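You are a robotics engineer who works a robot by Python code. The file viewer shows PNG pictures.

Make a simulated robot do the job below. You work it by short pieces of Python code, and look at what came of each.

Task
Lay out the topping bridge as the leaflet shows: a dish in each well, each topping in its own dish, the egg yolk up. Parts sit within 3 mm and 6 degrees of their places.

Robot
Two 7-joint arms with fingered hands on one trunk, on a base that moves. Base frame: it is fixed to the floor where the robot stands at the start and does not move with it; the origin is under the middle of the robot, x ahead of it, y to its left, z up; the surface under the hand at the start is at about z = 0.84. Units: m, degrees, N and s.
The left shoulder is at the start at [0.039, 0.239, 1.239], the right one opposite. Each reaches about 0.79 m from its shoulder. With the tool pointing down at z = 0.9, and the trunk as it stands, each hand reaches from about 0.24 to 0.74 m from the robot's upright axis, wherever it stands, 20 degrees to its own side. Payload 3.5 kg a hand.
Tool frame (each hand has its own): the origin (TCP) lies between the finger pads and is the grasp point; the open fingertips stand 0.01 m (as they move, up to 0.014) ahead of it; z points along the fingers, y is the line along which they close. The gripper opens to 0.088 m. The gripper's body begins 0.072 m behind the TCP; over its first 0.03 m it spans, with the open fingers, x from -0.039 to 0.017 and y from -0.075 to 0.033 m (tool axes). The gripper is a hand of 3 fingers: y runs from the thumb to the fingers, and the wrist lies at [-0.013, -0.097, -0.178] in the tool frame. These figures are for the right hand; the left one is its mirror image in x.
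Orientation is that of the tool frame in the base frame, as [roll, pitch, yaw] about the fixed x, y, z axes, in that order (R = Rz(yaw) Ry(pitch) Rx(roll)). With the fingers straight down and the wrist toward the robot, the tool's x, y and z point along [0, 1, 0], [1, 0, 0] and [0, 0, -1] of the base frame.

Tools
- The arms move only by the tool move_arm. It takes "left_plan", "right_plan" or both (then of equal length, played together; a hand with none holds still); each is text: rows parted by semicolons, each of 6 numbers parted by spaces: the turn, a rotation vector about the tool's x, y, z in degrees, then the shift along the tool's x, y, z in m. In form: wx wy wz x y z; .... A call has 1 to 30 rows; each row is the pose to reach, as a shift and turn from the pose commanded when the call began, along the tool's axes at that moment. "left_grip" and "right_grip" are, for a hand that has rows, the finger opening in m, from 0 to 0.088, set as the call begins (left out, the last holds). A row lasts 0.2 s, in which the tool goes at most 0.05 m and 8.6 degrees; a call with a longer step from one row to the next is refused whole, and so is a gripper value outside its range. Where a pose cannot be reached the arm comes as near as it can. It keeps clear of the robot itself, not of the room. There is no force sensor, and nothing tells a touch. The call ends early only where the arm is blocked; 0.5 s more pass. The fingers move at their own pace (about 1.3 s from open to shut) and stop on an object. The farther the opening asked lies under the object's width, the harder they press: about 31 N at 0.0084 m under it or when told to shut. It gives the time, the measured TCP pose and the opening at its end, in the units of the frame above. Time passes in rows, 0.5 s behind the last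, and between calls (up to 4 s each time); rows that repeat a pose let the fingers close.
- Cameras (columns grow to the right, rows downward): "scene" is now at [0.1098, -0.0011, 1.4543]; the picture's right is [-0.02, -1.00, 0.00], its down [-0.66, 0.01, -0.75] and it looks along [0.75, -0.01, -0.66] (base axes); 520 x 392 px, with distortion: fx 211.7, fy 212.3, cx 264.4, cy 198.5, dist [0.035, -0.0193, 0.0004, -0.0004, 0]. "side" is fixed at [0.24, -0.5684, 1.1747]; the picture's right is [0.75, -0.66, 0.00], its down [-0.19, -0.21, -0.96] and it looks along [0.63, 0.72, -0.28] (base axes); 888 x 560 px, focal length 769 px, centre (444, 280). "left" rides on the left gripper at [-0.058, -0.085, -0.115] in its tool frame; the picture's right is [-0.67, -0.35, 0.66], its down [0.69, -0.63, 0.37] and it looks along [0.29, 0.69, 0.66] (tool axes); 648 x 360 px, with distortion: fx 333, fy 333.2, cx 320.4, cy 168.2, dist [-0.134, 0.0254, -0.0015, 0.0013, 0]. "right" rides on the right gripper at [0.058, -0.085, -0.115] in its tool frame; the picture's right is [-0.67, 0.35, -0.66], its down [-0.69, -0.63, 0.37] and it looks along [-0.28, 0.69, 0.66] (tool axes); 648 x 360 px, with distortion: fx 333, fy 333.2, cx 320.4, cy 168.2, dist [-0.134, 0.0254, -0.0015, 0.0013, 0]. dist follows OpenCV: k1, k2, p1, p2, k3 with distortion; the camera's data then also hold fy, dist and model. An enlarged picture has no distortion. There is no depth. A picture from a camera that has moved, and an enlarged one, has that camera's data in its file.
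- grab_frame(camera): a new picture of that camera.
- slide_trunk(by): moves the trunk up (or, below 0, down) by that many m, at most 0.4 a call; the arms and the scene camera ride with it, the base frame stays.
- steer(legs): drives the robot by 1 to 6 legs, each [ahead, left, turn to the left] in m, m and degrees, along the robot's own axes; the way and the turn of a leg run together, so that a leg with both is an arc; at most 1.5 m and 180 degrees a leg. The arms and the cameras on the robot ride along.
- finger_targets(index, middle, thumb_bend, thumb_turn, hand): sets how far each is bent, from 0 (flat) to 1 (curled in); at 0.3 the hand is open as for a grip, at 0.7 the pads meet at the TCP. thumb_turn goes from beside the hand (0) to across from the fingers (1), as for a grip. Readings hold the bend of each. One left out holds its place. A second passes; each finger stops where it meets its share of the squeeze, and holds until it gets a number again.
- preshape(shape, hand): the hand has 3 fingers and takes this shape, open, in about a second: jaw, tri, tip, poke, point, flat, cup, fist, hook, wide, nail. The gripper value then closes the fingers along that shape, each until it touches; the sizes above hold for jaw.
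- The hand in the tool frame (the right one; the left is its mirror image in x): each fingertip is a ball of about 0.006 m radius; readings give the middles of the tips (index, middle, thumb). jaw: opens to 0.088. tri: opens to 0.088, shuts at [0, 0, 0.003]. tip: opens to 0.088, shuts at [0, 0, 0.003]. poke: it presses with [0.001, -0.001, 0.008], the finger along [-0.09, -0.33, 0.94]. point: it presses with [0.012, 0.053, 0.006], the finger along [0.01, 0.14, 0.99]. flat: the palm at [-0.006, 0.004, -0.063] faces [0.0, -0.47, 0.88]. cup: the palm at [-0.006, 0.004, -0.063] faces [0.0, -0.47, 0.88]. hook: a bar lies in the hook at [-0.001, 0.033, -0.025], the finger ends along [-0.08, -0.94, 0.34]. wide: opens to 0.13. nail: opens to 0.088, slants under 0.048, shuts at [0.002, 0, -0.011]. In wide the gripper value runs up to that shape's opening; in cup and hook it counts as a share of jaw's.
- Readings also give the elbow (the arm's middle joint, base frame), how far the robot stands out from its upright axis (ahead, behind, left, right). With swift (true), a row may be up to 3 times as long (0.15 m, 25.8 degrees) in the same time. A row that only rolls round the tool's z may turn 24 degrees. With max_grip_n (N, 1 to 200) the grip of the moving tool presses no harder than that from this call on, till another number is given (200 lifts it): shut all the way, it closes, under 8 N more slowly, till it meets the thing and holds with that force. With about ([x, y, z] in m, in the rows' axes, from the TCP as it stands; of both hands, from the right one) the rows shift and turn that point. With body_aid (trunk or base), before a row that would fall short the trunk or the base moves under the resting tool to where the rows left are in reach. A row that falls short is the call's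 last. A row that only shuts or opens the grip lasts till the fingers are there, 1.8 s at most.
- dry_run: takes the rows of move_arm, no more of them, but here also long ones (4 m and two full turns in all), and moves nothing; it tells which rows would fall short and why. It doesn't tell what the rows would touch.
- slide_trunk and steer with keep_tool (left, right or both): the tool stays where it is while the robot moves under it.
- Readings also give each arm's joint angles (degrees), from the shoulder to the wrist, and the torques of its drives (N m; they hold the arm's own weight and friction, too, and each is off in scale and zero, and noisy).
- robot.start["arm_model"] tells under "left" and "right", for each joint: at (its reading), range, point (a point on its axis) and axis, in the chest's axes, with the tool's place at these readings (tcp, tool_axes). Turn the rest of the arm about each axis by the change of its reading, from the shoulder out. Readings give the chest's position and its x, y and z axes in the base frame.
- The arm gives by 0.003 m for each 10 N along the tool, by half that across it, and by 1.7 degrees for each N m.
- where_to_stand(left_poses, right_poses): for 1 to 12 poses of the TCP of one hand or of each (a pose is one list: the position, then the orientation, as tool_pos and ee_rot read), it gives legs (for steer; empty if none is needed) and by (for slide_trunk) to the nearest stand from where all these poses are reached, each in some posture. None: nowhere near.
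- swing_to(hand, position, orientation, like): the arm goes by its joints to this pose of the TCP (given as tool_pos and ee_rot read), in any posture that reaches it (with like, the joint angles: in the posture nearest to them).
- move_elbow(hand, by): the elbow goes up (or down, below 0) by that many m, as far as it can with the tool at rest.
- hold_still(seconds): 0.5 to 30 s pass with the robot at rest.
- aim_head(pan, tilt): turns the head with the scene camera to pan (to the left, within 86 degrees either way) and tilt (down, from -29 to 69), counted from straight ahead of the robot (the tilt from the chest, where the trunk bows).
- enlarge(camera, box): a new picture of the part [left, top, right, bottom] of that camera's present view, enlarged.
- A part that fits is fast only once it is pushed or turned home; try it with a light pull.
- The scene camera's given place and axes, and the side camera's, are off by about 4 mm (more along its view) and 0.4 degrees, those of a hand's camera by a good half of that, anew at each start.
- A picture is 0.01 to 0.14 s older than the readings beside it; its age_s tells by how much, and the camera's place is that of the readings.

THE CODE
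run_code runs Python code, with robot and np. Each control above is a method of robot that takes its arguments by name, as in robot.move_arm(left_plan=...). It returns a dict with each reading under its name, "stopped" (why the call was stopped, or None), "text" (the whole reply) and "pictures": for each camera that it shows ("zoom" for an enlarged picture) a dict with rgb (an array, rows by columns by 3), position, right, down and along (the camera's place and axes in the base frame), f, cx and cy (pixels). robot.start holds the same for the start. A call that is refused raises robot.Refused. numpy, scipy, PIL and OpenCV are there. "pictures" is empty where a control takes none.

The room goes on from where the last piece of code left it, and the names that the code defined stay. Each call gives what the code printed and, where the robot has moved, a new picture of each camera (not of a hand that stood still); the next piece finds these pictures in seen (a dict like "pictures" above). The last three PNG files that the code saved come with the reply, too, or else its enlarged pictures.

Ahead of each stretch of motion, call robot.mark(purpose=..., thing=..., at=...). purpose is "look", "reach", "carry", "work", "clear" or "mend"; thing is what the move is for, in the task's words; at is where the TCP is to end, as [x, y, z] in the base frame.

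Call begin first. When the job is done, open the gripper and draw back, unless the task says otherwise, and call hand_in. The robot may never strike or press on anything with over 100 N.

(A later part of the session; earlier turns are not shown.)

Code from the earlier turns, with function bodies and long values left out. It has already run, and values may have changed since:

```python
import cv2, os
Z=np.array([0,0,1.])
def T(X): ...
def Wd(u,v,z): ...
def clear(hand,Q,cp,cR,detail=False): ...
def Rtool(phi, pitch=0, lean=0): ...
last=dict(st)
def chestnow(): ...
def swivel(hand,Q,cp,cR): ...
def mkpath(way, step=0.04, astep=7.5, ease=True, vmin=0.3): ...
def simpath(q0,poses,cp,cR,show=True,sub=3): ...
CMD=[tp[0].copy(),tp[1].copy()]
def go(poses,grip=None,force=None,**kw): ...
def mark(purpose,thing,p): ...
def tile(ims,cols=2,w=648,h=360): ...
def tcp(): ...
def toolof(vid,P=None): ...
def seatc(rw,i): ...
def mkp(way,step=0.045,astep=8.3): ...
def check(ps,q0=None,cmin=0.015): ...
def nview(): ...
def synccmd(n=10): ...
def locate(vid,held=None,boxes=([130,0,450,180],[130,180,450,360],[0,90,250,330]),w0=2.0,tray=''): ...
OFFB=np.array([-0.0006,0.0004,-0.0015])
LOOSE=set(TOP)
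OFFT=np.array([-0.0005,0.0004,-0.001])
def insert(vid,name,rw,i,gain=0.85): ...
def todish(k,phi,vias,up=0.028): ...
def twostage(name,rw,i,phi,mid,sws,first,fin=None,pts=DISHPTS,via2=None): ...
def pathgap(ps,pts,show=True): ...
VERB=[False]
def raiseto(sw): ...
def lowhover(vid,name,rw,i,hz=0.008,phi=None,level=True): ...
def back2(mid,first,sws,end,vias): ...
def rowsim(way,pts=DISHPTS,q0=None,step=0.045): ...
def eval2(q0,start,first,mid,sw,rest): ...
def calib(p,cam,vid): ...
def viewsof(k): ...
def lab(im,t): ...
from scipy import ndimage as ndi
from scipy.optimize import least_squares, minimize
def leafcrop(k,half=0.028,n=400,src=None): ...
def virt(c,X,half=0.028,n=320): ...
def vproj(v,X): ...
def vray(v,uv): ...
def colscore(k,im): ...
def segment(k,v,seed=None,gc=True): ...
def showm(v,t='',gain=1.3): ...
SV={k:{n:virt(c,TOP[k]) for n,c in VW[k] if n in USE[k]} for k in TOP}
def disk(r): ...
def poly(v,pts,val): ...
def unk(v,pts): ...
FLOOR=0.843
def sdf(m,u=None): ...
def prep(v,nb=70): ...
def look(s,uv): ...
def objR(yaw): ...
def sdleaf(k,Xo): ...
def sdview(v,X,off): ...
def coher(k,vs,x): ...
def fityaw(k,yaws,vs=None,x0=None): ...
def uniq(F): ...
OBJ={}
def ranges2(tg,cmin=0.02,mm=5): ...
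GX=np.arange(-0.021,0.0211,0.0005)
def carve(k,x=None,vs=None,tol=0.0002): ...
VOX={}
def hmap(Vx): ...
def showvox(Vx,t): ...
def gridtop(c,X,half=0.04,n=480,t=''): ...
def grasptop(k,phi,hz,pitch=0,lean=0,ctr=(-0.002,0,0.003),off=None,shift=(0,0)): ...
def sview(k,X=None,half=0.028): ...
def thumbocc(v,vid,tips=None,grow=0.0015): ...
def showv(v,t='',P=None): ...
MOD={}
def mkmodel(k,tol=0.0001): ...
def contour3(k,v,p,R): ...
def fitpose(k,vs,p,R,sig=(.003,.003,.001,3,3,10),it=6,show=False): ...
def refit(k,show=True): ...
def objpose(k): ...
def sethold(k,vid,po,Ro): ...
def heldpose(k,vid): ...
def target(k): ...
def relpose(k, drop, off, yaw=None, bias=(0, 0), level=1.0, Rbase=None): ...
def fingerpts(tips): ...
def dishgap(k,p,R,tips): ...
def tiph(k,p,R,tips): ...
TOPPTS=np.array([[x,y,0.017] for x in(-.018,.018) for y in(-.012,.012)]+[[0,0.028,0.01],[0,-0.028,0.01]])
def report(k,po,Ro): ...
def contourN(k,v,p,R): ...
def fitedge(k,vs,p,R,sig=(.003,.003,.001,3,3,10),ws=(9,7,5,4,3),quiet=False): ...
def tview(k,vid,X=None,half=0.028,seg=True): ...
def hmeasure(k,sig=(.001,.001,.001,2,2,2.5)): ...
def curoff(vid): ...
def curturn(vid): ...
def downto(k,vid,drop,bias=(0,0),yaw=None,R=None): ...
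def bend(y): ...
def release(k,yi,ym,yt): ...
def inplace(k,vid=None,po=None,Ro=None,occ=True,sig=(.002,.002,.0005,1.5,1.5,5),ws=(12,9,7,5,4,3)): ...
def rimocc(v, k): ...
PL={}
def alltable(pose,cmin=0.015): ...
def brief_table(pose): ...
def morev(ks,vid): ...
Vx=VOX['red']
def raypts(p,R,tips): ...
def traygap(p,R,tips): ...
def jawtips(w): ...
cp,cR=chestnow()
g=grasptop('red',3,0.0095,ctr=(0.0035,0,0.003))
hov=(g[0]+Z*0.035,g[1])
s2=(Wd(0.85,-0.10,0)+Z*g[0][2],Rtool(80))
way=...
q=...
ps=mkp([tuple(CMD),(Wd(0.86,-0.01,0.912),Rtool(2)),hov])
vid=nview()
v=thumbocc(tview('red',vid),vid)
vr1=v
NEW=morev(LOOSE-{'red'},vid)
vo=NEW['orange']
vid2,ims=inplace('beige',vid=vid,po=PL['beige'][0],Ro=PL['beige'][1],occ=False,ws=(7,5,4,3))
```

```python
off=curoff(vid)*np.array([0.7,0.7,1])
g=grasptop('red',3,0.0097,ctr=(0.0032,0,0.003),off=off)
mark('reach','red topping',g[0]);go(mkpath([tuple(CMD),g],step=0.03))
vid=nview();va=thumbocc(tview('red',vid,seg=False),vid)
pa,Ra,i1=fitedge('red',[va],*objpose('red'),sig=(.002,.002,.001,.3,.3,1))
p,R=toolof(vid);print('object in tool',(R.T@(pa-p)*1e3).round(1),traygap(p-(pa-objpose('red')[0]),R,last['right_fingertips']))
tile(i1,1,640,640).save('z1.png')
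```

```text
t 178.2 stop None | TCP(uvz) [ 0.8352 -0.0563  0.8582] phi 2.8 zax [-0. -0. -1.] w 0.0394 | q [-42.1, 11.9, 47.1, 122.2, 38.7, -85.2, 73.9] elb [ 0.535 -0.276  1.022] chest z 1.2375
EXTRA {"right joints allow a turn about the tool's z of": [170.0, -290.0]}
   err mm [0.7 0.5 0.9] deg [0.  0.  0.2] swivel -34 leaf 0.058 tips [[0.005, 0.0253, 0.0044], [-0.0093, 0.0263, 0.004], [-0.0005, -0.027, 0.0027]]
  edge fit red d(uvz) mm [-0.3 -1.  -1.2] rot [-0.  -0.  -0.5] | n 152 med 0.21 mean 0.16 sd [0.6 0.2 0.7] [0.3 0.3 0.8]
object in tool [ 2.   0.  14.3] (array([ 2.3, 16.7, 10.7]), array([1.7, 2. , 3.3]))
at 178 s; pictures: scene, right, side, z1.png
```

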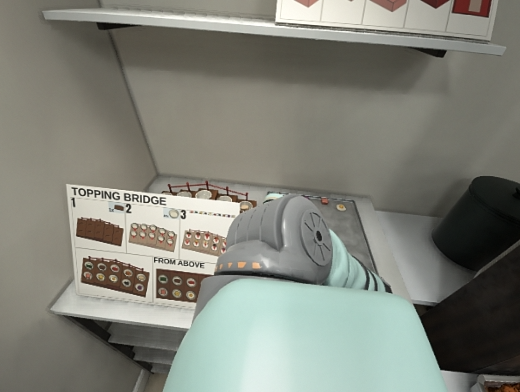

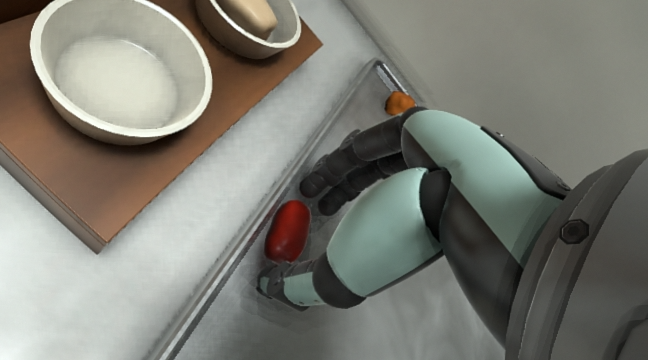

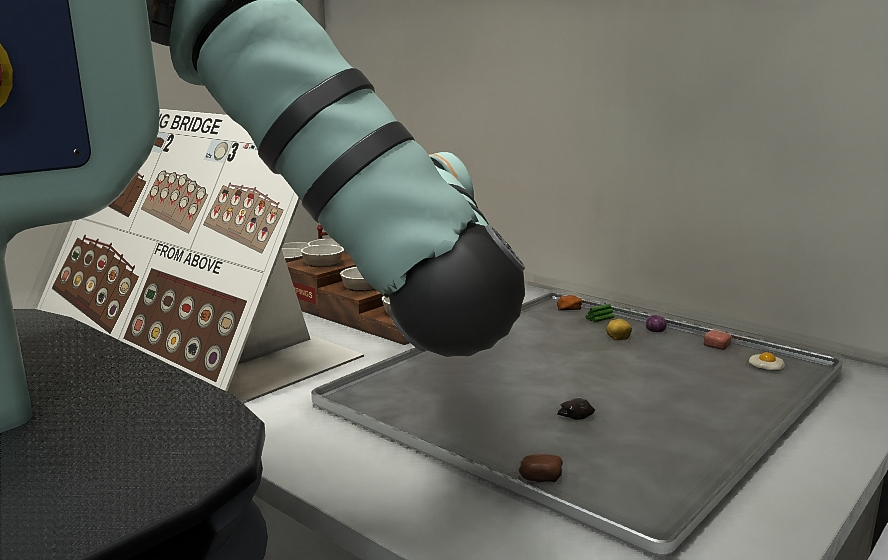

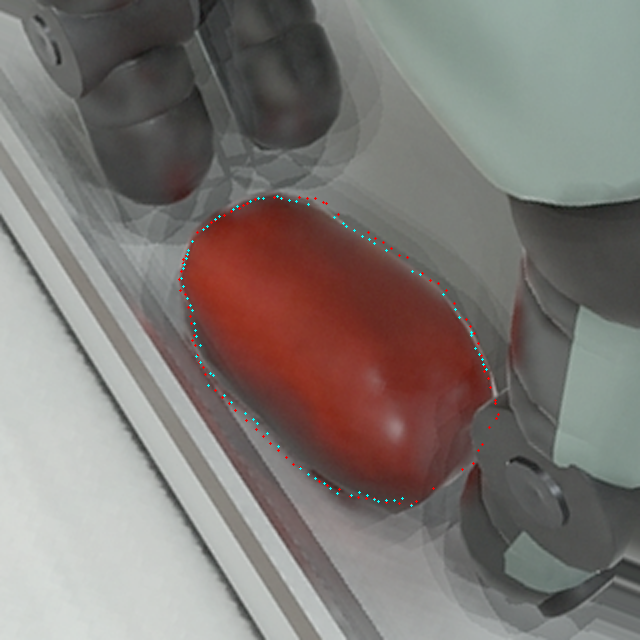

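```python
go([(CMD[0]-Z*0.001,CMD[1])]*3,grip=0.021,force=3);print(last['right_bend'])
vid=nview();vb=thumbocc(tview('red',vid,seg=False),vid)
pb,Rb,i2=fitedge('red',[vb],pa,Ra,sig=(.003,.003,.001,2,2,6));sethold('red',vid,pb,Rb)
tile(i2,1,640,640).save('z1.png')
```

```text
t 179.3 stop None | TCP(uvz) [ 0.8351 -0.055   0.8573] phi 2.8 zax [-0.     0.002 -1.   ] w 0.0286 | q [-41.9, 11.9, 47.0, 121.9, 38.4, -84.9, 73.8] elb [ 0.538 -0.277  1.024] chest z 1.2375
EXTRA {"right joints allow a turn about the tool's z of": [170.0, -290.0]}
   err mm [0.5 1.8 1. ] deg [-0.   0.1  0.2] swivel -34 leaf 0.059 tips [[0.005, 0.0209, 0.0032], [-0.0086, 0.0178, 0.0024], [-0.0002, -0.0202, 0.002]]
[0.56, 0.6, 0.57, 1.0]
  edge fit red d(uvz) mm [ 3.5  0.6 -0.4] rot [-1.7 -0.1 -1.9] | n 134 med 0.18 mean 0.13 sd [0.8 0.3 0.8] [1.7 1.8 1.7]
in hand: base centre [ 1.4  1.9 13.5] a-axis angle -82.8 up [ 0.032  0.    -0.999]
at 179 s; pictures: scene, right, side, z1.png
```

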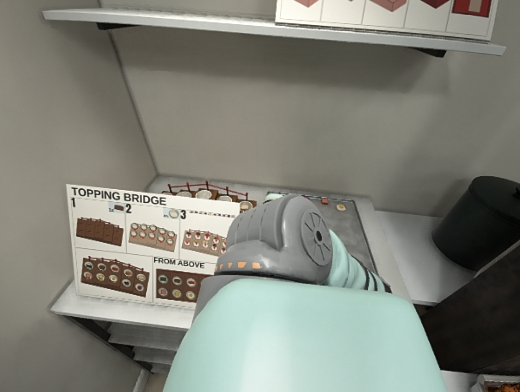

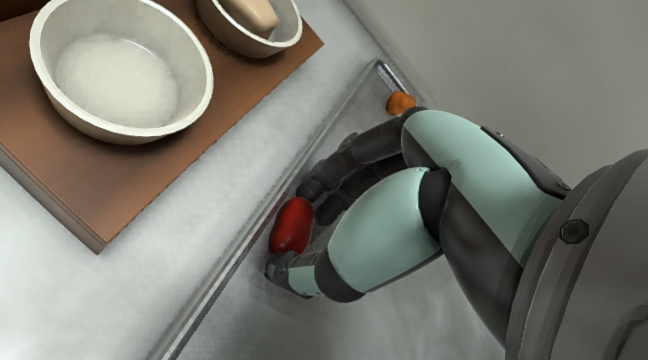

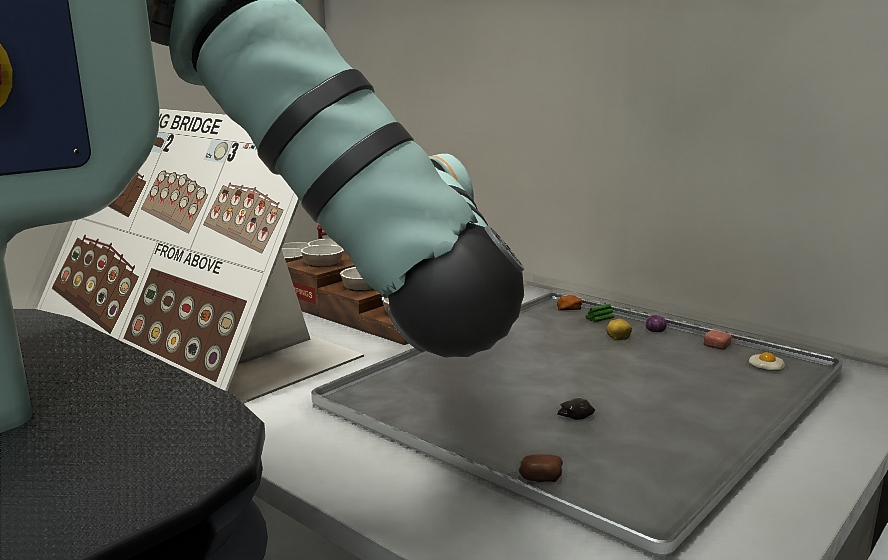

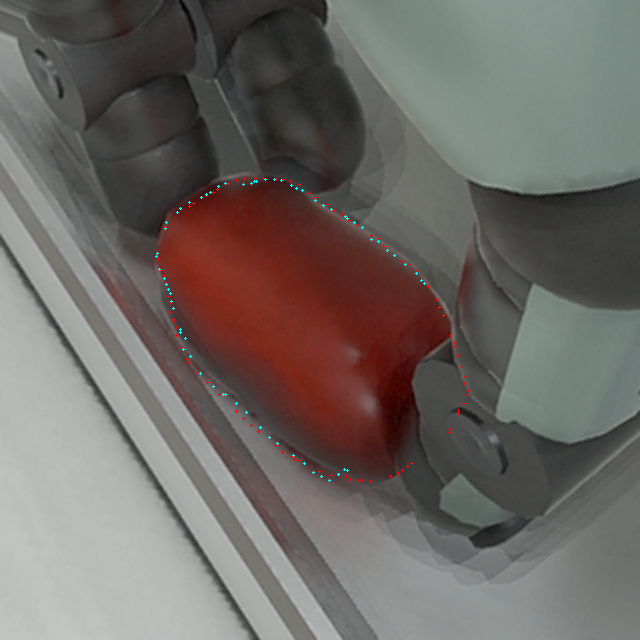

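```python
cp,cR=chestnow()
z0=CMD[0][2];s2=(Wd(0.86,-0.095,z0-0.0003),Rtool(83))
ps=mkp([tuple(CMD),(CMD[0]+Wd(0,-0.002,0.005),CMD[1]),(CMD[0]+Wd(0.006,-0.018,0.008),Rtool(16)),(s2[0]+Z*0.005,s2[1]),s2]);assert check(ps)
mark('carry','red topping',s2[0]);go(ps)
vid=nview();po,Ro=heldpose('red',vid);vb=thumbocc(tview('red',vid,po+Z*0.007),vid);vs=sview('red',po+Z*0.007)
pb,Rb,i2=fitedge('red',[vb],po,Ro,sig=(.002,.002,.001,3,3,4));sethold('red',vid,pb,Rb);print(T(pb))
tile(i2+[showm(vs)],2,640,640).save('z1.png')
NEW=morev(LOOSE-{'red'},vid)
```

```text
12 rows; pred q [-58.  34.  45.  91. 119. -60. -50.] sw -2 jm 2 {'table': 0.011} every row is in reach
t 182.0 stop None | TCP(uvz) [ 0.8621 -0.0938  0.8568] phi 82.9 zax [-0.001  0.004 -1.   ] w 0.0267 | q [-51.1, 27.4, 53.8, 90.3, 113.9, -73.5, -44.3] elb [ 0.605 -0.305  1.092] chest z 1.2378
EXTRA {"right joints allow a turn about the tool's z of": [240.0, -200.0]}
   err mm [2.1 1.2 0.8] deg [-0.2  0.1  0.1] swivel -16 leaf 0.175 tips [[0.0047, 0.0199, 0.0027], [-0.0088, 0.0171, 0.0026], [-0.0003, -0.0208, 0.0025]]
  edge fit red d(uvz) mm [ 0.8  0.5 -0.8] rot [ 0.3 -3.   0.3] | n 144 med 0.18 mean 0.13 sd [0.4 0.6 0.8] [2.  2.1 1.6]
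in hand: base centre [ 0.4  2.6 14.3] a-axis angle -82.5 up [ 0.084 -0.011 -0.996]
[ 0.86098889 -0.09293588  0.84140121]
at 182 s; pictures: scene, right, side, z1.png, z2.png
```

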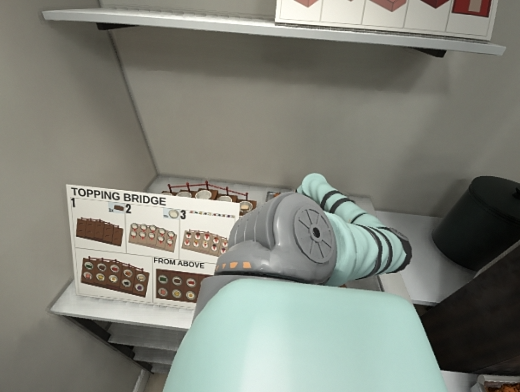

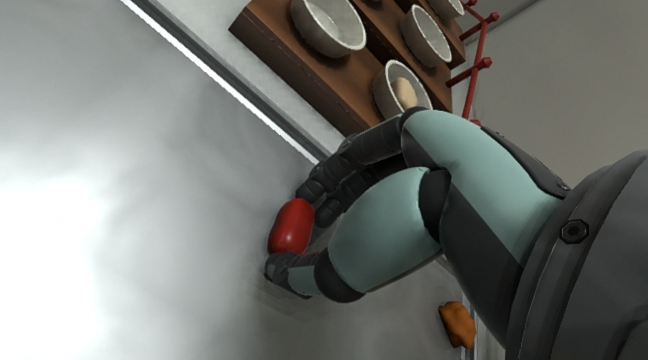

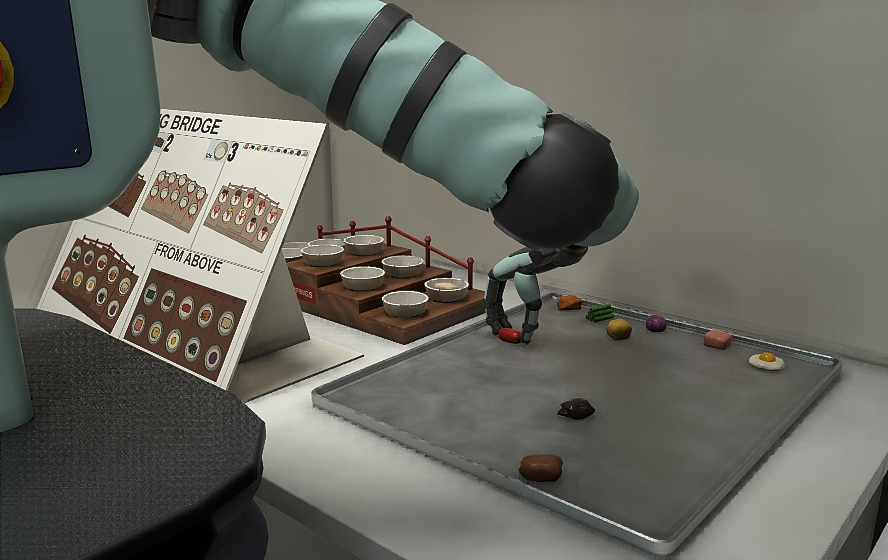

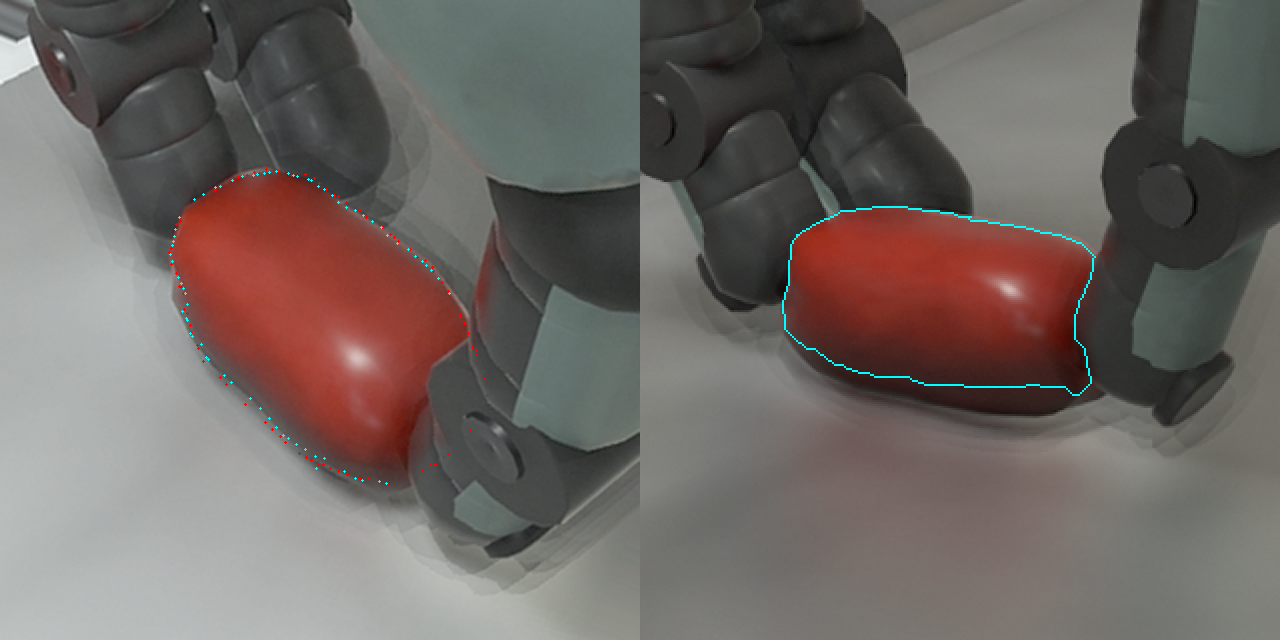

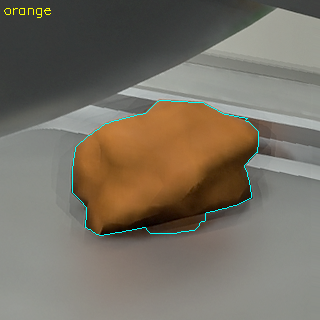

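```python
vo=NEW['orange'];poly(vo,[(140,229),(210,211),(215,245),(140,245)],0);prep(vo);SV['orange'][vid]=vo
RED=(np.r_[pb[:2],FLOOR],objR(0.4))
def grasp2(pose,phi,hz,pitch=0,lean=0,ctr=(-0.002,0,0.003),off=None):
    R=Rtool(phi,pitch,lean);return pose[0]+Z*hz-R@np.array(ctr)-(OFFT if off is None else off),R
g=grasp2(RED,0.4,0.0115);hov=(g[0]+Z*0.022,g[1])
ps=[tuple(CMD)]+mkp([tuple(CMD),(CMD[0]+Z*0.02,CMD[1]),(CMD[0]+Z*0.028,Rtool(45)),hov]);assert check(ps)
mark('clear','red topping',CMD[0]+Z*0.02);go(ps[:2],grip=0.037)
vs=sview('red',RED[0]+Z*0.007);vid=nview();v1=thumbocc(tview('red',vid,RED[0]+Z*0.007),vid)
mark('reach','red topping',g[0]);go(ps[2:],grip=0.028)
vid=nview()
try: locate(vid,w0=3.0,boxes=([0,0,330,160],))
except Exception as ex: print('no bridge view',ex)
v=thumbocc(tview('red',vid,RED[0]+Z*0.007),vid)
pp,RR,ims=fitedge('red',[v],*RED,sig=(.002,.002,.0005,.3,.3,4));p1,R1,i1=fitedge('red',[v1],*RED,sig=(.002,.002,.0005,.3,.3,4));p2,R2,i2=fitedge('red',[vs],*RED,sig=(.002,.002,.0005,.3,.3,4))
tile(ims+i1+i2,3,640,640).save('z1.png')
```

```text
13 rows; pred q [-40.  11.  57. 120.  45. -88.  67.] sw -38 jm 10 {'table': 0.011} every row is in reach
t 183.6 stop None | TCP(uvz) [ 0.8601 -0.0959  0.8776] phi 82.3 zax [-0.005  0.001 -1.   ] w 0.0364 | q [-53.7, 28.1, 54.8, 93.4, 115.0, -73.5, -41.2] elb [ 0.602 -0.315  1.103] chest z 1.2373
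EXTRA {"right joints allow a turn about the tool's z of": [240.0, -200.0]}
   err mm [ 0.1 -0.9  1.2] deg [ 0.    0.3  -0.08] swivel -14 leaf 0.178 tips [[0.0053, 0.0247, 0.0028], [-0.0089, 0.0244, 0.0029], [0.0, -0.0246, 0.003]]
t 186.3 stop None | TCP(uvz) [ 0.8618 -0.0931  0.8797] phi 0.5 zax [-0.     0.003 -1.   ] w 0.0271 | q [-39.1, 9.8, 58.7, 120.0, 45.1, -88.1, 65.2] elb [ 0.533 -0.266  1.014] chest z 1.2388
EXTRA {"right joints allow a turn about the tool's z of": [160.0, -290.0]}
   err mm [ 0.4 -1.6 -0.8] deg [ 0.   0.2 -0.1] swivel -40 leaf 0.089 tips [[0.0049, 0.0204, 0.0026], [-0.0091, 0.0202, 0.0036], [0.0008, -0.0204, 0.0033]]
view 67 [-0.7  0.3  0.9 -0.4 -0.8 -0.6] n 90 med 0.19 inl 0.98 | true-cmd uvz [-0.6  1.3 -1.1] [-0.02  0.17 -0.11] {'sB4': [0.8, -0.3], 'sF4': [-0.6, -0.6]}
  edge fit red d(uvz) mm [-1.9 -0.1 -0.2] rot [ 0.  -0.  -4.2] | n 115 med 0.21 mean 0.07 sd [0.4 0.2 0.5] [0.3 0.3 1.5]
  edge fit red d(uvz) mm [ 0.5 -1.1 -0.3] rot [-0.  -0.   2.2] | n 139 med 0.17 mean 0.18 sd [0.2 0.4 0.5] [0.3 0.3 1.3]
  edge fit red d(uvz) mm [-1.  -0.1 -0.4] rot [-0.   0.1 -3. ] | n 182 med 0.29 mean 0.18 sd [0.8 0.8 0.4] [0.3 0.3 1.3]
at 186 s; pictures: scene, right, side, z1.png
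```

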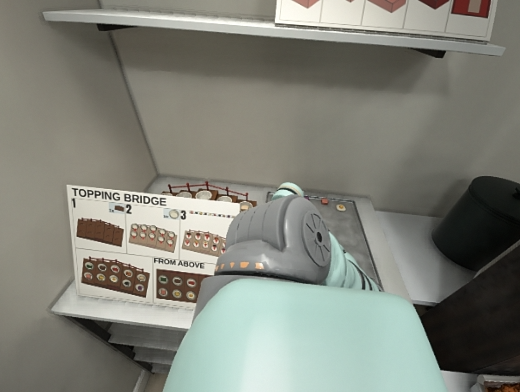

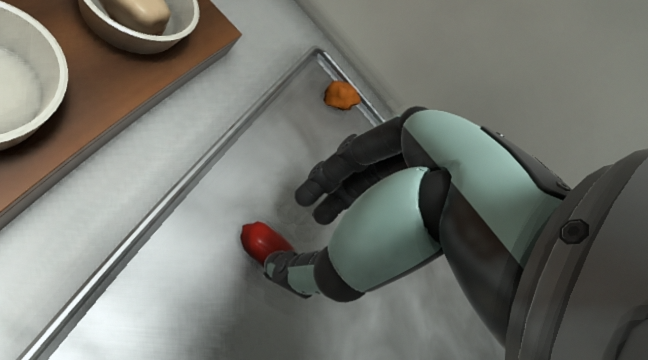

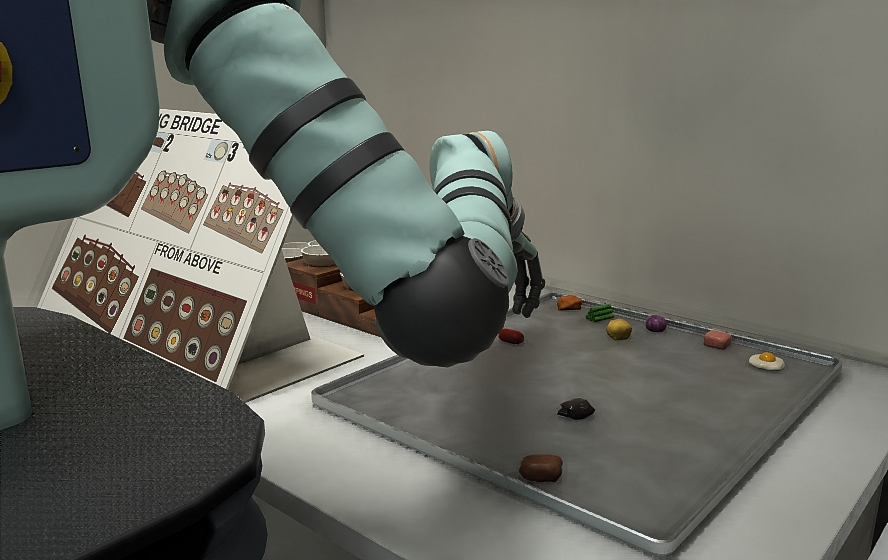

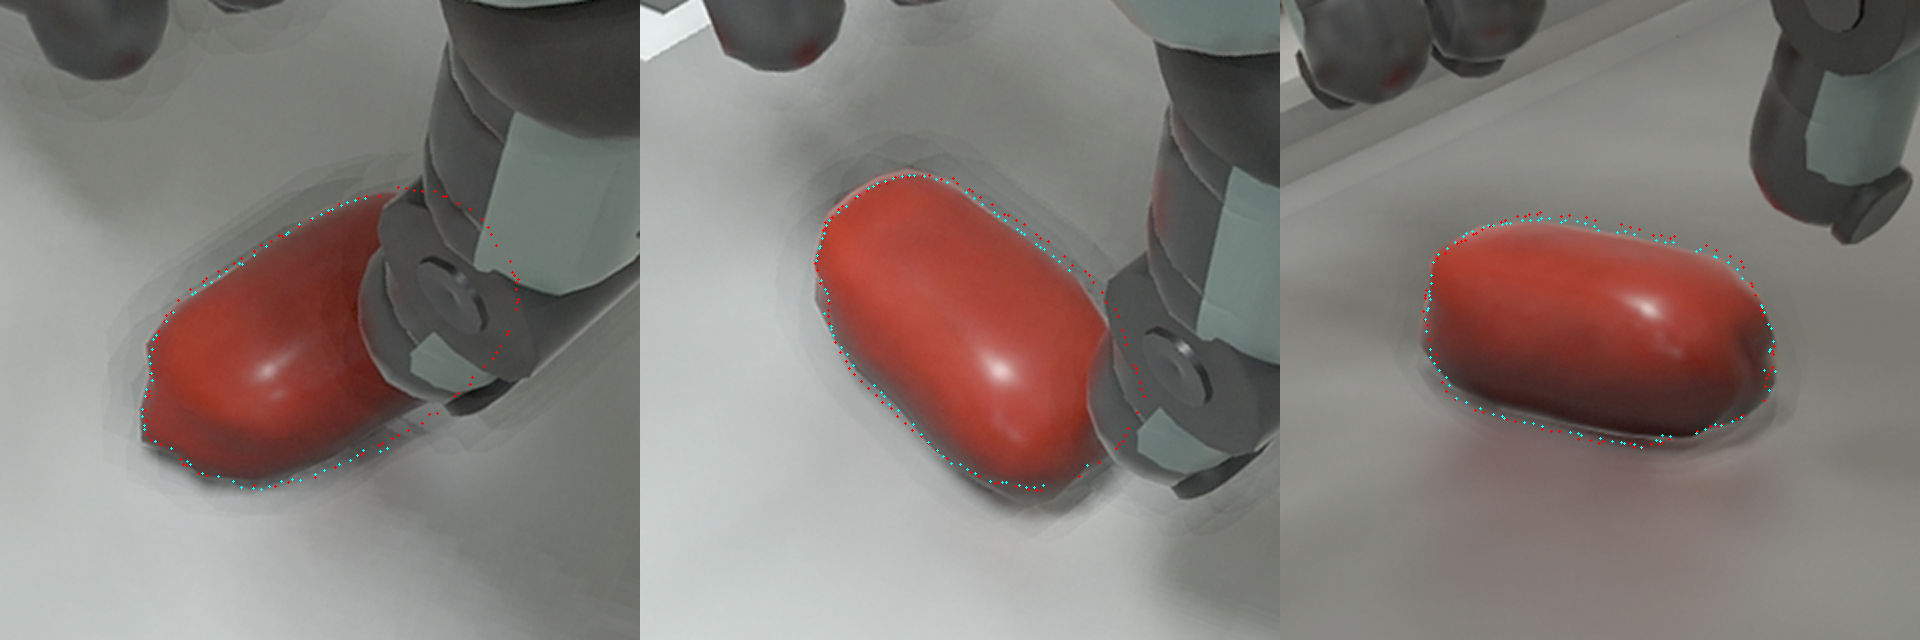

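```python
def snake(k,v,p,R,w=12,lam=0.02):
    # silhouette by dynamic programming along the normals of the model's outline
    n=v['rgb'].shape[0];X=p+MOD[k]@R.T;q=np.round(vproj(v,X)).astype(int).clip(0,n-1);m=np.zeros((n,n),np.uint8);m[q[:,1],q[:,0]]=1
    m=ndi.binary_fill_holes(cv2.morphologyEx(m,cv2.MORPH_CLOSE,disk(6)));m=ndi.gaussian_filter(m.astype(float),3)>0.5
    cs=max(cv2.findContours(m.astype(np.uint8),cv2.RETR_EXTERNAL,cv2.CHAIN_APPROX_NONE)[0],key=cv2.contourArea)[:,0].astype(float);cs=ndi.gaussian_filter1d(cs,4,axis=0,mode='wrap')[::2]
    tg=np.roll(cs,-2,0)-np.roll(cs,2,0);N=np.c_[tg[:,1],-tg[:,0]];N/=np.linalg.norm(N,axis=1)[:,None]
    if ((cs-cs.mean(0))*N).sum()<0:N=-N
    f=np.log(cv2.GaussianBlur(v['rgb'].astype(np.float32),(0,0),0.8)+12);l=f.mean(2,keepdims=True);ft=np.concatenate([l,(f-l)*1.5],2)
    t=np.arange(-w-1,w+1.01,0.5);P=cs[:,None,:]+t[None,:,None]*N[:,None,:];pr=np.stack([look(ft[...,c],P) for c in range(4)],-1)
    gm=np.minimum(np.linalg.norm(pr[:,4:]-pr[:,:-4],axis=2),0.35);tt=t[2:-2];u=v.get('u',np.zeros((n,n),bool))
    gm=np.where(look(u.astype(np.float32),P[:,2:-2])>0.5,0.05,gm);C=-gm+0.0002*tt**2;C=np.r_[C[-30:],C,C[:30]];Tm=lam*(tt[:,None]-tt[None])**2
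    acc=C[0];bp=[]
    for c in C[1:]:
        M=acc[None,:]+Tm;bp.append(M.argmin(1));acc=M.min(1)+c
    j=acc.argmin();path=[j]
    for b in bp[::-1]: j=b[j];path.append(j)
    path=np.array(path[::-1][30:-30]);E=cs+tt[path][:,None]*N
    m=np.zeros((n*4,n*4),np.uint8);cv2.fillPoly(m,[np.round(E*4+1.5).astype(np.int32)],255);v['m']=cv2.resize(m,(n,n),interpolation=cv2.INTER_AREA)>110;return v
def moveview(v,pose_from,pose_to):
    # the same view, as if the topping stood at pose_to
    Rr=pose_to[1]@pose_from[1].T;w=dict(v)
    for n in('position','X'): w[n]=pose_to[0]+Rr@(v[n]-pose_from[0])
    for n in('right','down','along'): w[n]=Rr@v[n]
    if 'rays' in v: w['rays']=v['rays']@Rr.T
    return w
def refit2(k,new,pose2,commit=True):
    # joint fit: old views at OBJ[k], new views at a second resting pose
    old=list(SV[k].values())
    for v in old+new: prep(v)
    y2=np.degrees(np.arctan2(T(pose2[1][:,0])[1],T(pose2[1][:,0])[0]));n=len(old)+len(new)
    b=np.r_[pose2[0][:2],y2,OBJ[k][:3],np.concatenate([v.get('off',np.zeros(2)) for v in old+new])];sc=np.r_[.001,.001,3,.001,.001,3,[.001]*2*n]
    def mv(x): return [moveview(v,(np.r_[x[:2],pose2[0][2]],objR(x[2])),(np.r_[x[3:5],FLOOR],objR(x[5]))) for v in new]
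    def res(z):
        x=b+(z-10)*sc;return coher(k,old+mv(x),x[3:])
    f=least_squares(res,np.full(len(b),10.),diff_step=0.01,loss='soft_l1',max_nfev=25);x=b+(f.x-10)*sc;sd=np.sqrt(np.diag(np.linalg.pinv(f.jac.T@f.jac)))*sc
    print(k,'cost %.1f'%f.cost,'pose1 yaw %.1f'%x[5],'pose2',T(np.r_[x[:2],0])[:2].round(4),'yaw %.1f +- %.1f'%(x[2],sd[2]),(x[6:].reshape(-1,2)[len(old):]*1e3).round(1).tolist())
    if commit:
        for i,w in enumerate(mv(x)): SV[k]['m%d'%len(SV[k])]=w
        OBJ[k]=x[3:].copy()
        for v,o in zip(SV[k].values(),x[6:].reshape(-1,2)): v['off']=o
        mkmodel(k)
    return np.r_[x[:2],pose2[0][2]],objR(x[2])
vs2=sview('red',RED[0]+Z*0.007)
snake('red',v,pp,RR);snake('red',v1,p1,R1);snake('red',vs,p2,R2)
old=list(SV['red'].items());ims=[]
for n,o in old:
    o2=dict(o);off=o['off'];pz,Rz=objpose('red');snake('red',o2,pz+off[0]*o['right']+off[1]*o['down'],Rz);SV['red'][n]=o2;ims.append(showv(o2,n))
tile(ims+[showv(x) for x in(v,v1,vs)],5,320,320).save('z1.png')
RED2=refit2('red',[v,v1,vs],(np.r_[p2[:2],FLOOR],objR(-1)),commit=False)
```

```text
red cost 8.5 pose1 yaw -78.1 pose2 [ 0.8603 -0.0935] yaw 1.7 +- 1.9 [[-0.1, 0.5], [1.0, -0.2], [-0.2, -0.0]]
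at 186 s; pictures: z1.png
```

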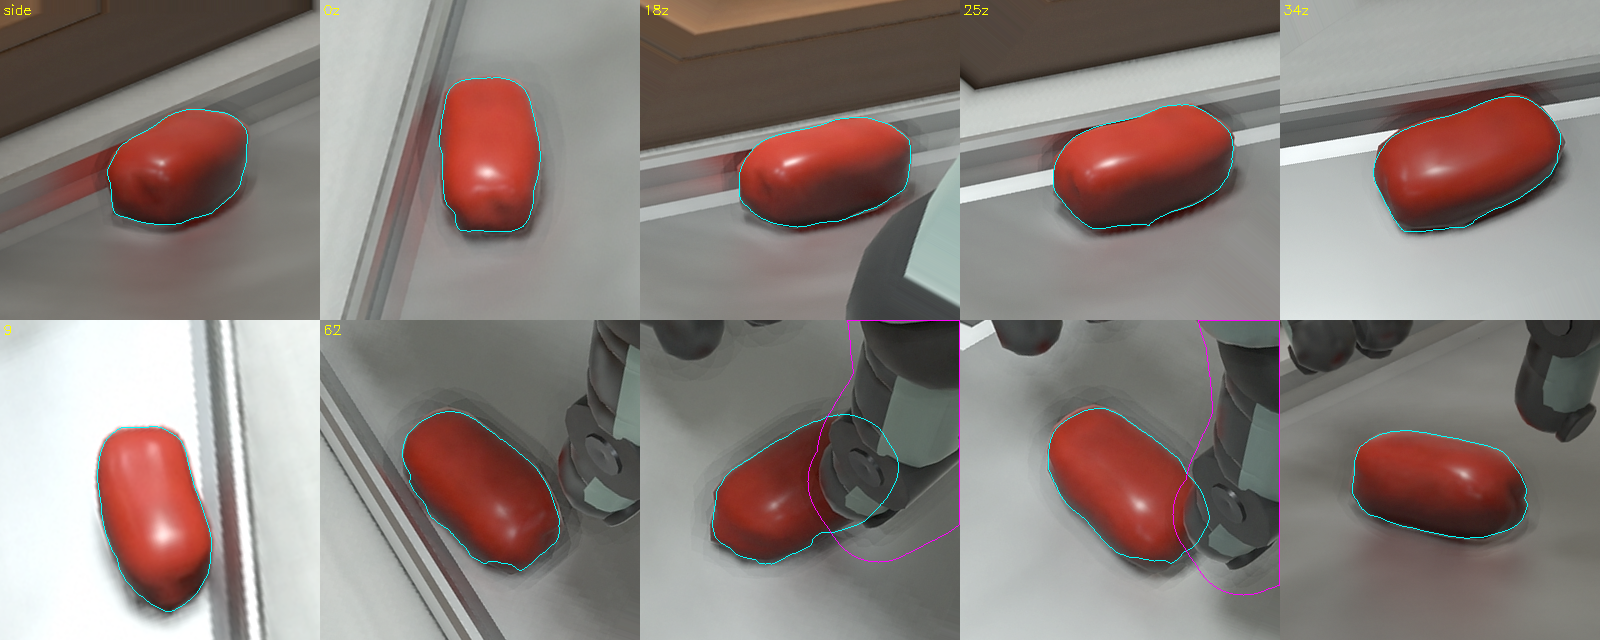

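```python
RED2=refit2('red',[v,v1,vs],(np.r_[p2[:2],FLOOR],objR(1)))
Vx=VOX['red'];print([(z,(GX[Vx[:,42,int(z*2)]][[0,-1]]*1e3).round(1).tolist()) for z in(3,6,9,11,12,13) if Vx[:,42,int(z*2)].any()])
RED2=(RED2[0],objR(1.0))
pp,RR,ims=fitedge('red',[v],*RED2,sig=(.002,.002,.0005,.3,.3,2))
off=curoff(vid)-(pp-RED2[0])*np.array([1,1,0]);print(T(off)*1e3)
g=grasp2(RED2,1.0,0.0115,off=off*np.array([1,1,0.6]))
mark('reach','red topping',g[0]);go(mkpath([tuple(CMD),g],step=0.03))
vid=nview();va=thumbocc(tview('red',vid,RED2[0]+Z*0.007,seg=False),vid)
pa,Ra,i1=fitedge('red',[va],*RED2,sig=(.002,.002,.001,.3,.3,1));p,R=toolof(vid);print('object in tool',(R.T@(pa-p)*1e3).round(1))
go([tuple(CMD)],grip=0.0,force=3);print(last['right_bend'])
vid=nview();vb=thumbocc(tview('red',vid,RED2[0]+Z*0.007,seg=False),vid)
pb,Rb,i2=fitedge('red',[vb],pa,Ra,sig=(.003,.003,.0007,2,2,4));sethold('red',vid,pb,Rb)
tile(i1+i2,2,640,640).save('z1.png')
NEW=morev({'orange','green'},vid)
```

```text
red cost 8.5 pose1 yaw -78.2 pose2 [ 0.8602 -0.0935] yaw 1.6 +- 2.0 [[-0.1, 0.5], [1.0, -0.2], [-0.3, -0.0]]
[(3, [-8.0, 8.5]), (6, [-8.0, 9.0]), (9, [-8.0, 9.0]), (11, [-7.5, 8.0]), (12, [-7.0, 7.5]), (13, [-6.0, 6.5])]
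  edge fit red d(uvz) mm [-0.3  0.4 -0.1] rot [-0.  -0.  -0.3] | n 119 med 0.10 mean 0.04 sd [0.3 0.2 0.5] [0.3 0.3 1.1]
[-0.21539583  0.86692745 -1.10627229]
t 187.0 stop None | TCP(uvz) [ 0.8606 -0.0924  0.8576] phi 1.0 zax [-0.002 -0.    -1.   ] w 0.0271 | q [-41.2, 10.6, 54.2, 116.9, 41.6, -81.4, 65.6] elb [ 0.532 -0.275  1.02 ] chest z 1.2383
EXTRA {"right joints allow a turn about the tool's z of": [160.0, -280.0]}
   err mm [ 0.2 -0.  -0.6] deg [0.1 0.  0. ] swivel -35 leaf 0.097 tips [[0.0049, 0.0204, 0.0026], [-0.0091, 0.0202, 0.0036], [0.0008, -0.0204, 0.0033]]
  edge fit red d(uvz) mm [-2.3  0.4 -0.9] rot [ 0.  -0.  -0.4] | n 123 med 0.22 mean 0.06 sd [0.7 0.3 0.8] [0.3 0.3 0.8]
object in tool [-2.5 -0.9 13.2]
t 188.3 stop None | TCP(uvz) [ 0.8604 -0.0924  0.8578] phi 1.0 zax [-0.002  0.002 -1.   ] w 0.011 | q [-41.2, 10.5, 54.2, 116.9, 41.7, -81.5, 65.5] elb [ 0.532 -0.275  1.02 ] chest z 1.2377
EXTRA {"right joints allow a turn about the tool's z of": [160.0, -280.0]}
   err mm [ 0.  -0.1 -0.4] deg [ 0.1  0.1 -0. ] swivel -35 leaf 0.098 tips [[0.0054, 0.0124, 0.0039], [-0.009, 0.0121, 0.0038], [0.0003, -0.0127, 0.0033]]
[0.64, 0.65, 0.65, 1.0]
  edge fit red d(uvz) mm [ 0.9 -0.2 -0.1] rot [-0.4 -0.2  0.2] | n 103 med 0.14 mean 0.04 sd [0.6 0.2 0.7] [1.8 1.9 1.7]
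in hand: base centre [-2.8  0.3 13.6] a-axis angle -0.3 up [ 0.01  -0.005 -1.   ]
at 188 s; pictures: scene, right, side, z1.png, z2.png
```

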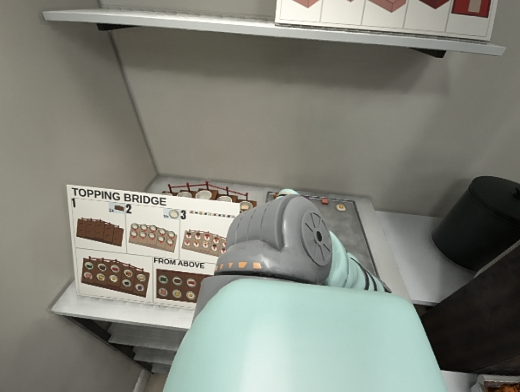

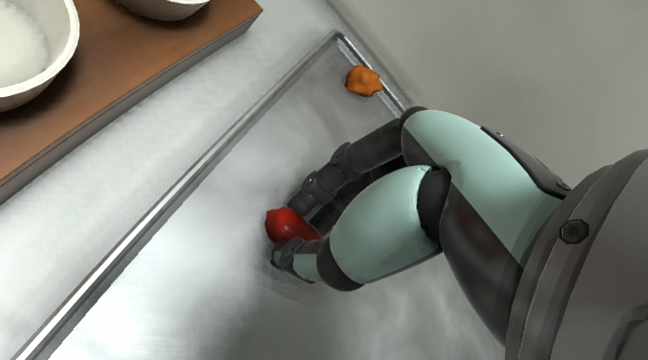

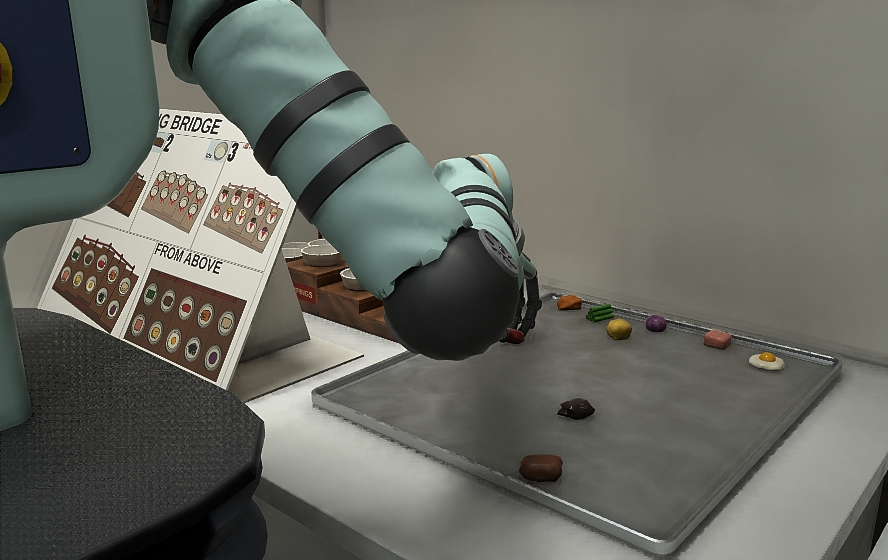

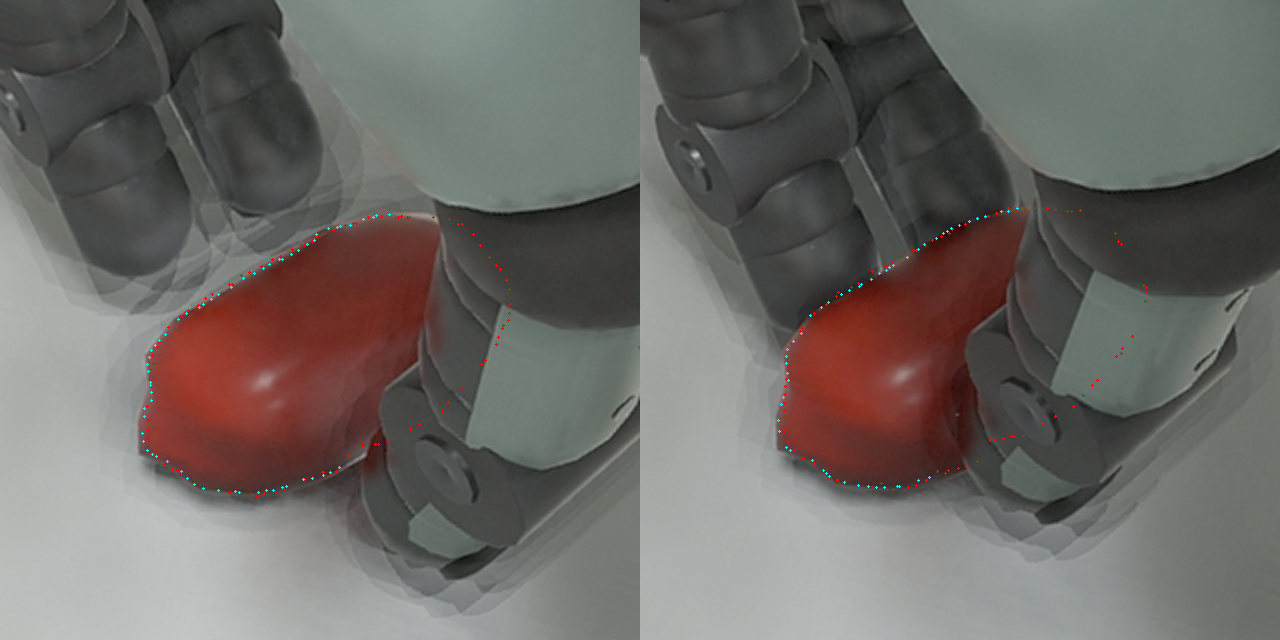

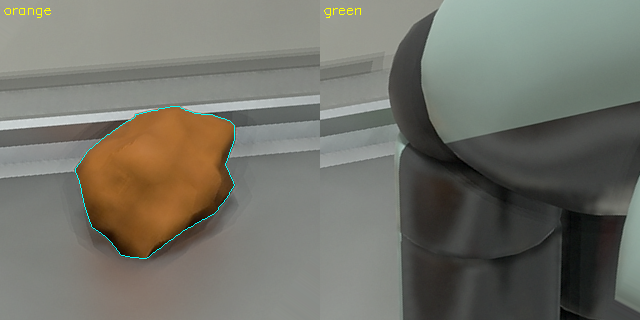

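```python
SV['orange'][vid]=NEW['orange'];prep(NEW['orange'])
print([(round(float(c),1),round(float(x[2]),1)) for c,x in uniq(fityaw('orange',(-135,-122,-110,45,57,70)))])
for drop in(0.002,0.003,0.004,0.005):
    p,R=relpose('red',drop,np.zeros(3))
    print(drop,'tip h',tiph('red',p,R,last['right_fingertips']),'held',dishgap('red',p,R,last['right_fingertips']),'open',dishgap('red',p,R,jawtips(0.0165)))
LOOSE.discard('red');cp,cR=chestnow();VERB[0]=False
fin=relpose('red',0.004,OFFB);hov=(fin[0]+Z*0.012,fin[1])
for mid in[(CMD[0]+Z*0.04,CMD[1]),(Wd(0.885,0.03,0.945),Rtool(0)),(Wd(0.89,0.10,0.955),Rtool(0))]:
    for sw in(-30,-15,0):
        r=eval2(last['right_joint angles'],[tuple(CMD),(CMD[0]+Z*0.02,CMD[1])],[],mid,sw,([(Wd(0.885,0.03,0.945),Rtool(0))] if T(mid[0])[1]<0 else [])+[(Wd(0.893,0.165,0.955),Rtool(0)),hov,fin])
        print(T(mid[0]).round(2),sw,'c1 %.3f c2 %.3f sw0 %.0f'%r[:3],r[3].round(0),'swend %.0f'%r[4])
for ph in(25,45):
    ps,qq=rowsim([tuple(CMD),(CMD[0]+Z*0.02,CMD[1]),(Wd(0.885,0.03,0.94),Rtool(ph)),(Wd(0.893,0.165,0.952),Rtool(ph/2)),hov,fin],TOPPTS)
```

```text
[(3.6, -123.1), (5.2, 57.9), (5.3, 51.0)]
0.002 tip h [-6.3 -6.4 -5.6] held [0.2 2.  2.6] open [-1.1  0.   1.1]
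0.003 tip h [-5.3 -5.4 -4.6] held [0.5 2.3 2.9] open [-0.9  0.3  1.4]
0.004 tip h [-4.3 -4.4 -3.6] held [0.7 2.5 3.1] open [-0.6  0.6  1.7]
0.005 tip h [-3.3 -3.4 -2.6] held [1.  2.8 3.4] open [-0.4  0.8  1.9]
[ 0.86 -0.09  0.9 ] -30 c1 0.083 c2 0.021 sw0 -35 [-46.  16.  54. 122.  48. -88.  73.] swend -48
[ 0.86 -0.09  0.9 ] -15 c1 0.083 c2 0.038 sw0 -35 [-56.  24.  46. 122.  48. -81.  84.] swend -31
[ 0.86 -0.09  0.9 ] 0 c1 0.083 c2 0.044 sw0 -35 [-61.  30.  42. 121.  47. -76.  91.] swend -20
[0.89 0.03 0.94] -30 c1 0.035 c2 0.033 sw0 -47 [ -36.   38.   46.  119.   58. -110.  100.] swend -37
[0.89 0.03 0.94] -15 c1 0.035 c2 0.044 sw0 -47 [ -46.   48.   42.  118.   61. -101.  108.] swend -20
[0.89 0.03 0.94] 0 c1 0.035 c2 0.046 sw0 -47 [-55.  58.  39. 118.  62. -92. 116.] swend -2
[0.89 0.1  0.96] -30 c1 0.022 c2 0.037 sw0 -52 [ -27.   48.   39.  113.   62. -116.  110.] swend -32
[0.89 0.1  0.96] -15 c1 0.022 c2 0.046 sw0 -52 [ -36.   58.   35.  112.   65. -107.  117.] swend -17
[0.89 0.1  0.96] 0 c1 0.022 c2 0.053 sw0 -52 [-45.  69.  32. 112.  68. -97. 123.] swend -1
10 rows q [  -3.   41.   32.   97.   44. -115.  100.] sw -50 leaf [88, 79, 67, 62, 55, 41, 33, 31, 20, 20] {} gap 0.013
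14 rows q [  -5.   45.   28.   97.   48. -114.  104.] sw -44 leaf [88, 91, 89, 83, 79, 78, 79, 67, 53, 43, 36, 35, 27, 27] {} gap 0.006
at 188 s; pictures: none, as the robot has not moved
```

```python
BI=(-0.0005,-0.0007)
fin=relpose('red',0.0035,OFFB,bias=BI);hov=(fin[0]+Z*0.012,fin[1])
mid=(Wd(0.88,0.0,0.932),Rtool(0))
ps=mkp([tuple(CMD),(CMD[0]+Z*0.022,CMD[1]),mid]);assert check(ps,cmin=0.03);VERB[0]=True;pathgap(ps,TOPPTS)
mark('carry','red topping',fin[0]);go(ps)
raiseto(-14);synccmd();cp,cR=chestnow()
ps,qq=rowsim([tuple(CMD),(Wd(0.89,0.10,0.952),Rtool(0)),(Wd(0.894,0.182,0.955),fin[1]),hov],TOPPTS,step=0.04);pathgap(ps,TOPPTS)
assert check(ps,cmin=0.03)
go(ps)
vid=hmeasure('red')
```

```text
5 rows; pred q [ -30.   25.   55.  121.   52. -111.   84.] sw -45 jm 21 {'leaf': 0.042, 'table': 0.034} every row is in reach
gaps [19. 48. 65. 54. 33.]
t 189.9 stop None | TCP(uvz) [ 0.8812 -0.0008  0.9343] phi -0.0 zax [ 0.    -0.002 -1.   ] w 0.0101 | q [-30.3, 25.0, 55.2, 121.0, 52.6, -110.8, 84.6] elb [ 0.614 -0.221  1.013] chest z 1.2377
EXTRA {"right joints allow a turn about the tool's z of": [140.0, -300.0]}
   err mm [ 1.2 -0.8  2.3] deg [-0.  -0.1  0. ] swivel -45 leaf 0.045 tips [[0.0047, 0.011, 0.0036], [-0.0096, 0.0106, 0.004], [0.0002, -0.0148, 0.0031]]
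want [-50.  43.  44. 120.  57. -96. 103.] 0.106
t 190.9 stop None | TCP(uvz) [ 0.8818 -0.0011  0.9341] phi 0.0 zax [ 0.    -0.003 -1.   ] w 0.01 | q [-49.2, 41.7, 43.7, 120.1, 57.1, -96.5, 102.7] elb [ 0.668 -0.273  1.116] chest z 1.2373
{} swivel -15
sync: dpos [0.6 0.2 0.3] drot [-0.01 -0.    0.02] rms 0.00037
7 rows q [ -12.   60.   19.   98.   60. -109.  117.] sw -23 leaf [43, 47, 46, 46, 47, 47, 43] {} gap 0.019
gaps [38. 46. 34. 36. 19.  8. -8.]
7 rows; pred q [ -12.   60.   19.   98.   60. -109.  117.] sw -23 jm 20 {'leaf': 0.043} every row is in reach
t 193.3 stop None | TCP(uvz) [0.893  0.1955 0.9279] phi 0.8 zax [-0.005  0.007 -1.   ] w 0.0085 | q [-13.4, 59.6, 19.7, 98.3, 60.6, -109.0, 116.4] elb [ 0.737 -0.101  1.094] chest z 1.2398
EXTRA {"right joints allow a turn about the tool's z of": [40.0, -170.0]}
   err mm [-0.7 -1.4 -0.2] deg [-0.   -0.19 -0.21] swivel -23 leaf 0.046 tips [[0.0047, 0.011, 0.0036], [-0.0096, 0.0106, 0.004], [0.0002, -0.0148, 0.0031]]
view 70 [-1.5 -0.7 -0.2 -1.8 -0.8 -0.8] n 436 med 0.25 inl 0.98 | true-cmd uvz [-0.9  0.3 -1.6] [-0.01 -0.18 -0.27] {'sB0': [0.5, 0.2], 'sB1': [-0.8, 1.0], 'sB2': [-0.8, -1.0], 'sB3': [-0.6, 0.2], 'sB4': [0.9, -0.2], 'sF1': [0.3, 0.4], 'sF2': [0.2, -1.1]}
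  edge fit red d(uvz) mm [-0.9 -0.3 -0.6] rot [-1.2 -0.   1.9] | n 107 med 0.17 mean 0.05 sd [0.6 0.2 0.8] [1.7 1.9 1.5]
in hand: base centre [-3.3 -0.5 14.2] a-axis angle 1.6 up [ 0.031 -0.006 -1.   ]
>> red off target (uvz mm) [-1.9 -1.4 14.8] yaw 2.2 up [-0.001  0.024  1.   ]
tip h [7.4 6.9 8. ] gap [6.8 6.8 4.4]
at 193 s; pictures: scene, right, side, z1.png
```

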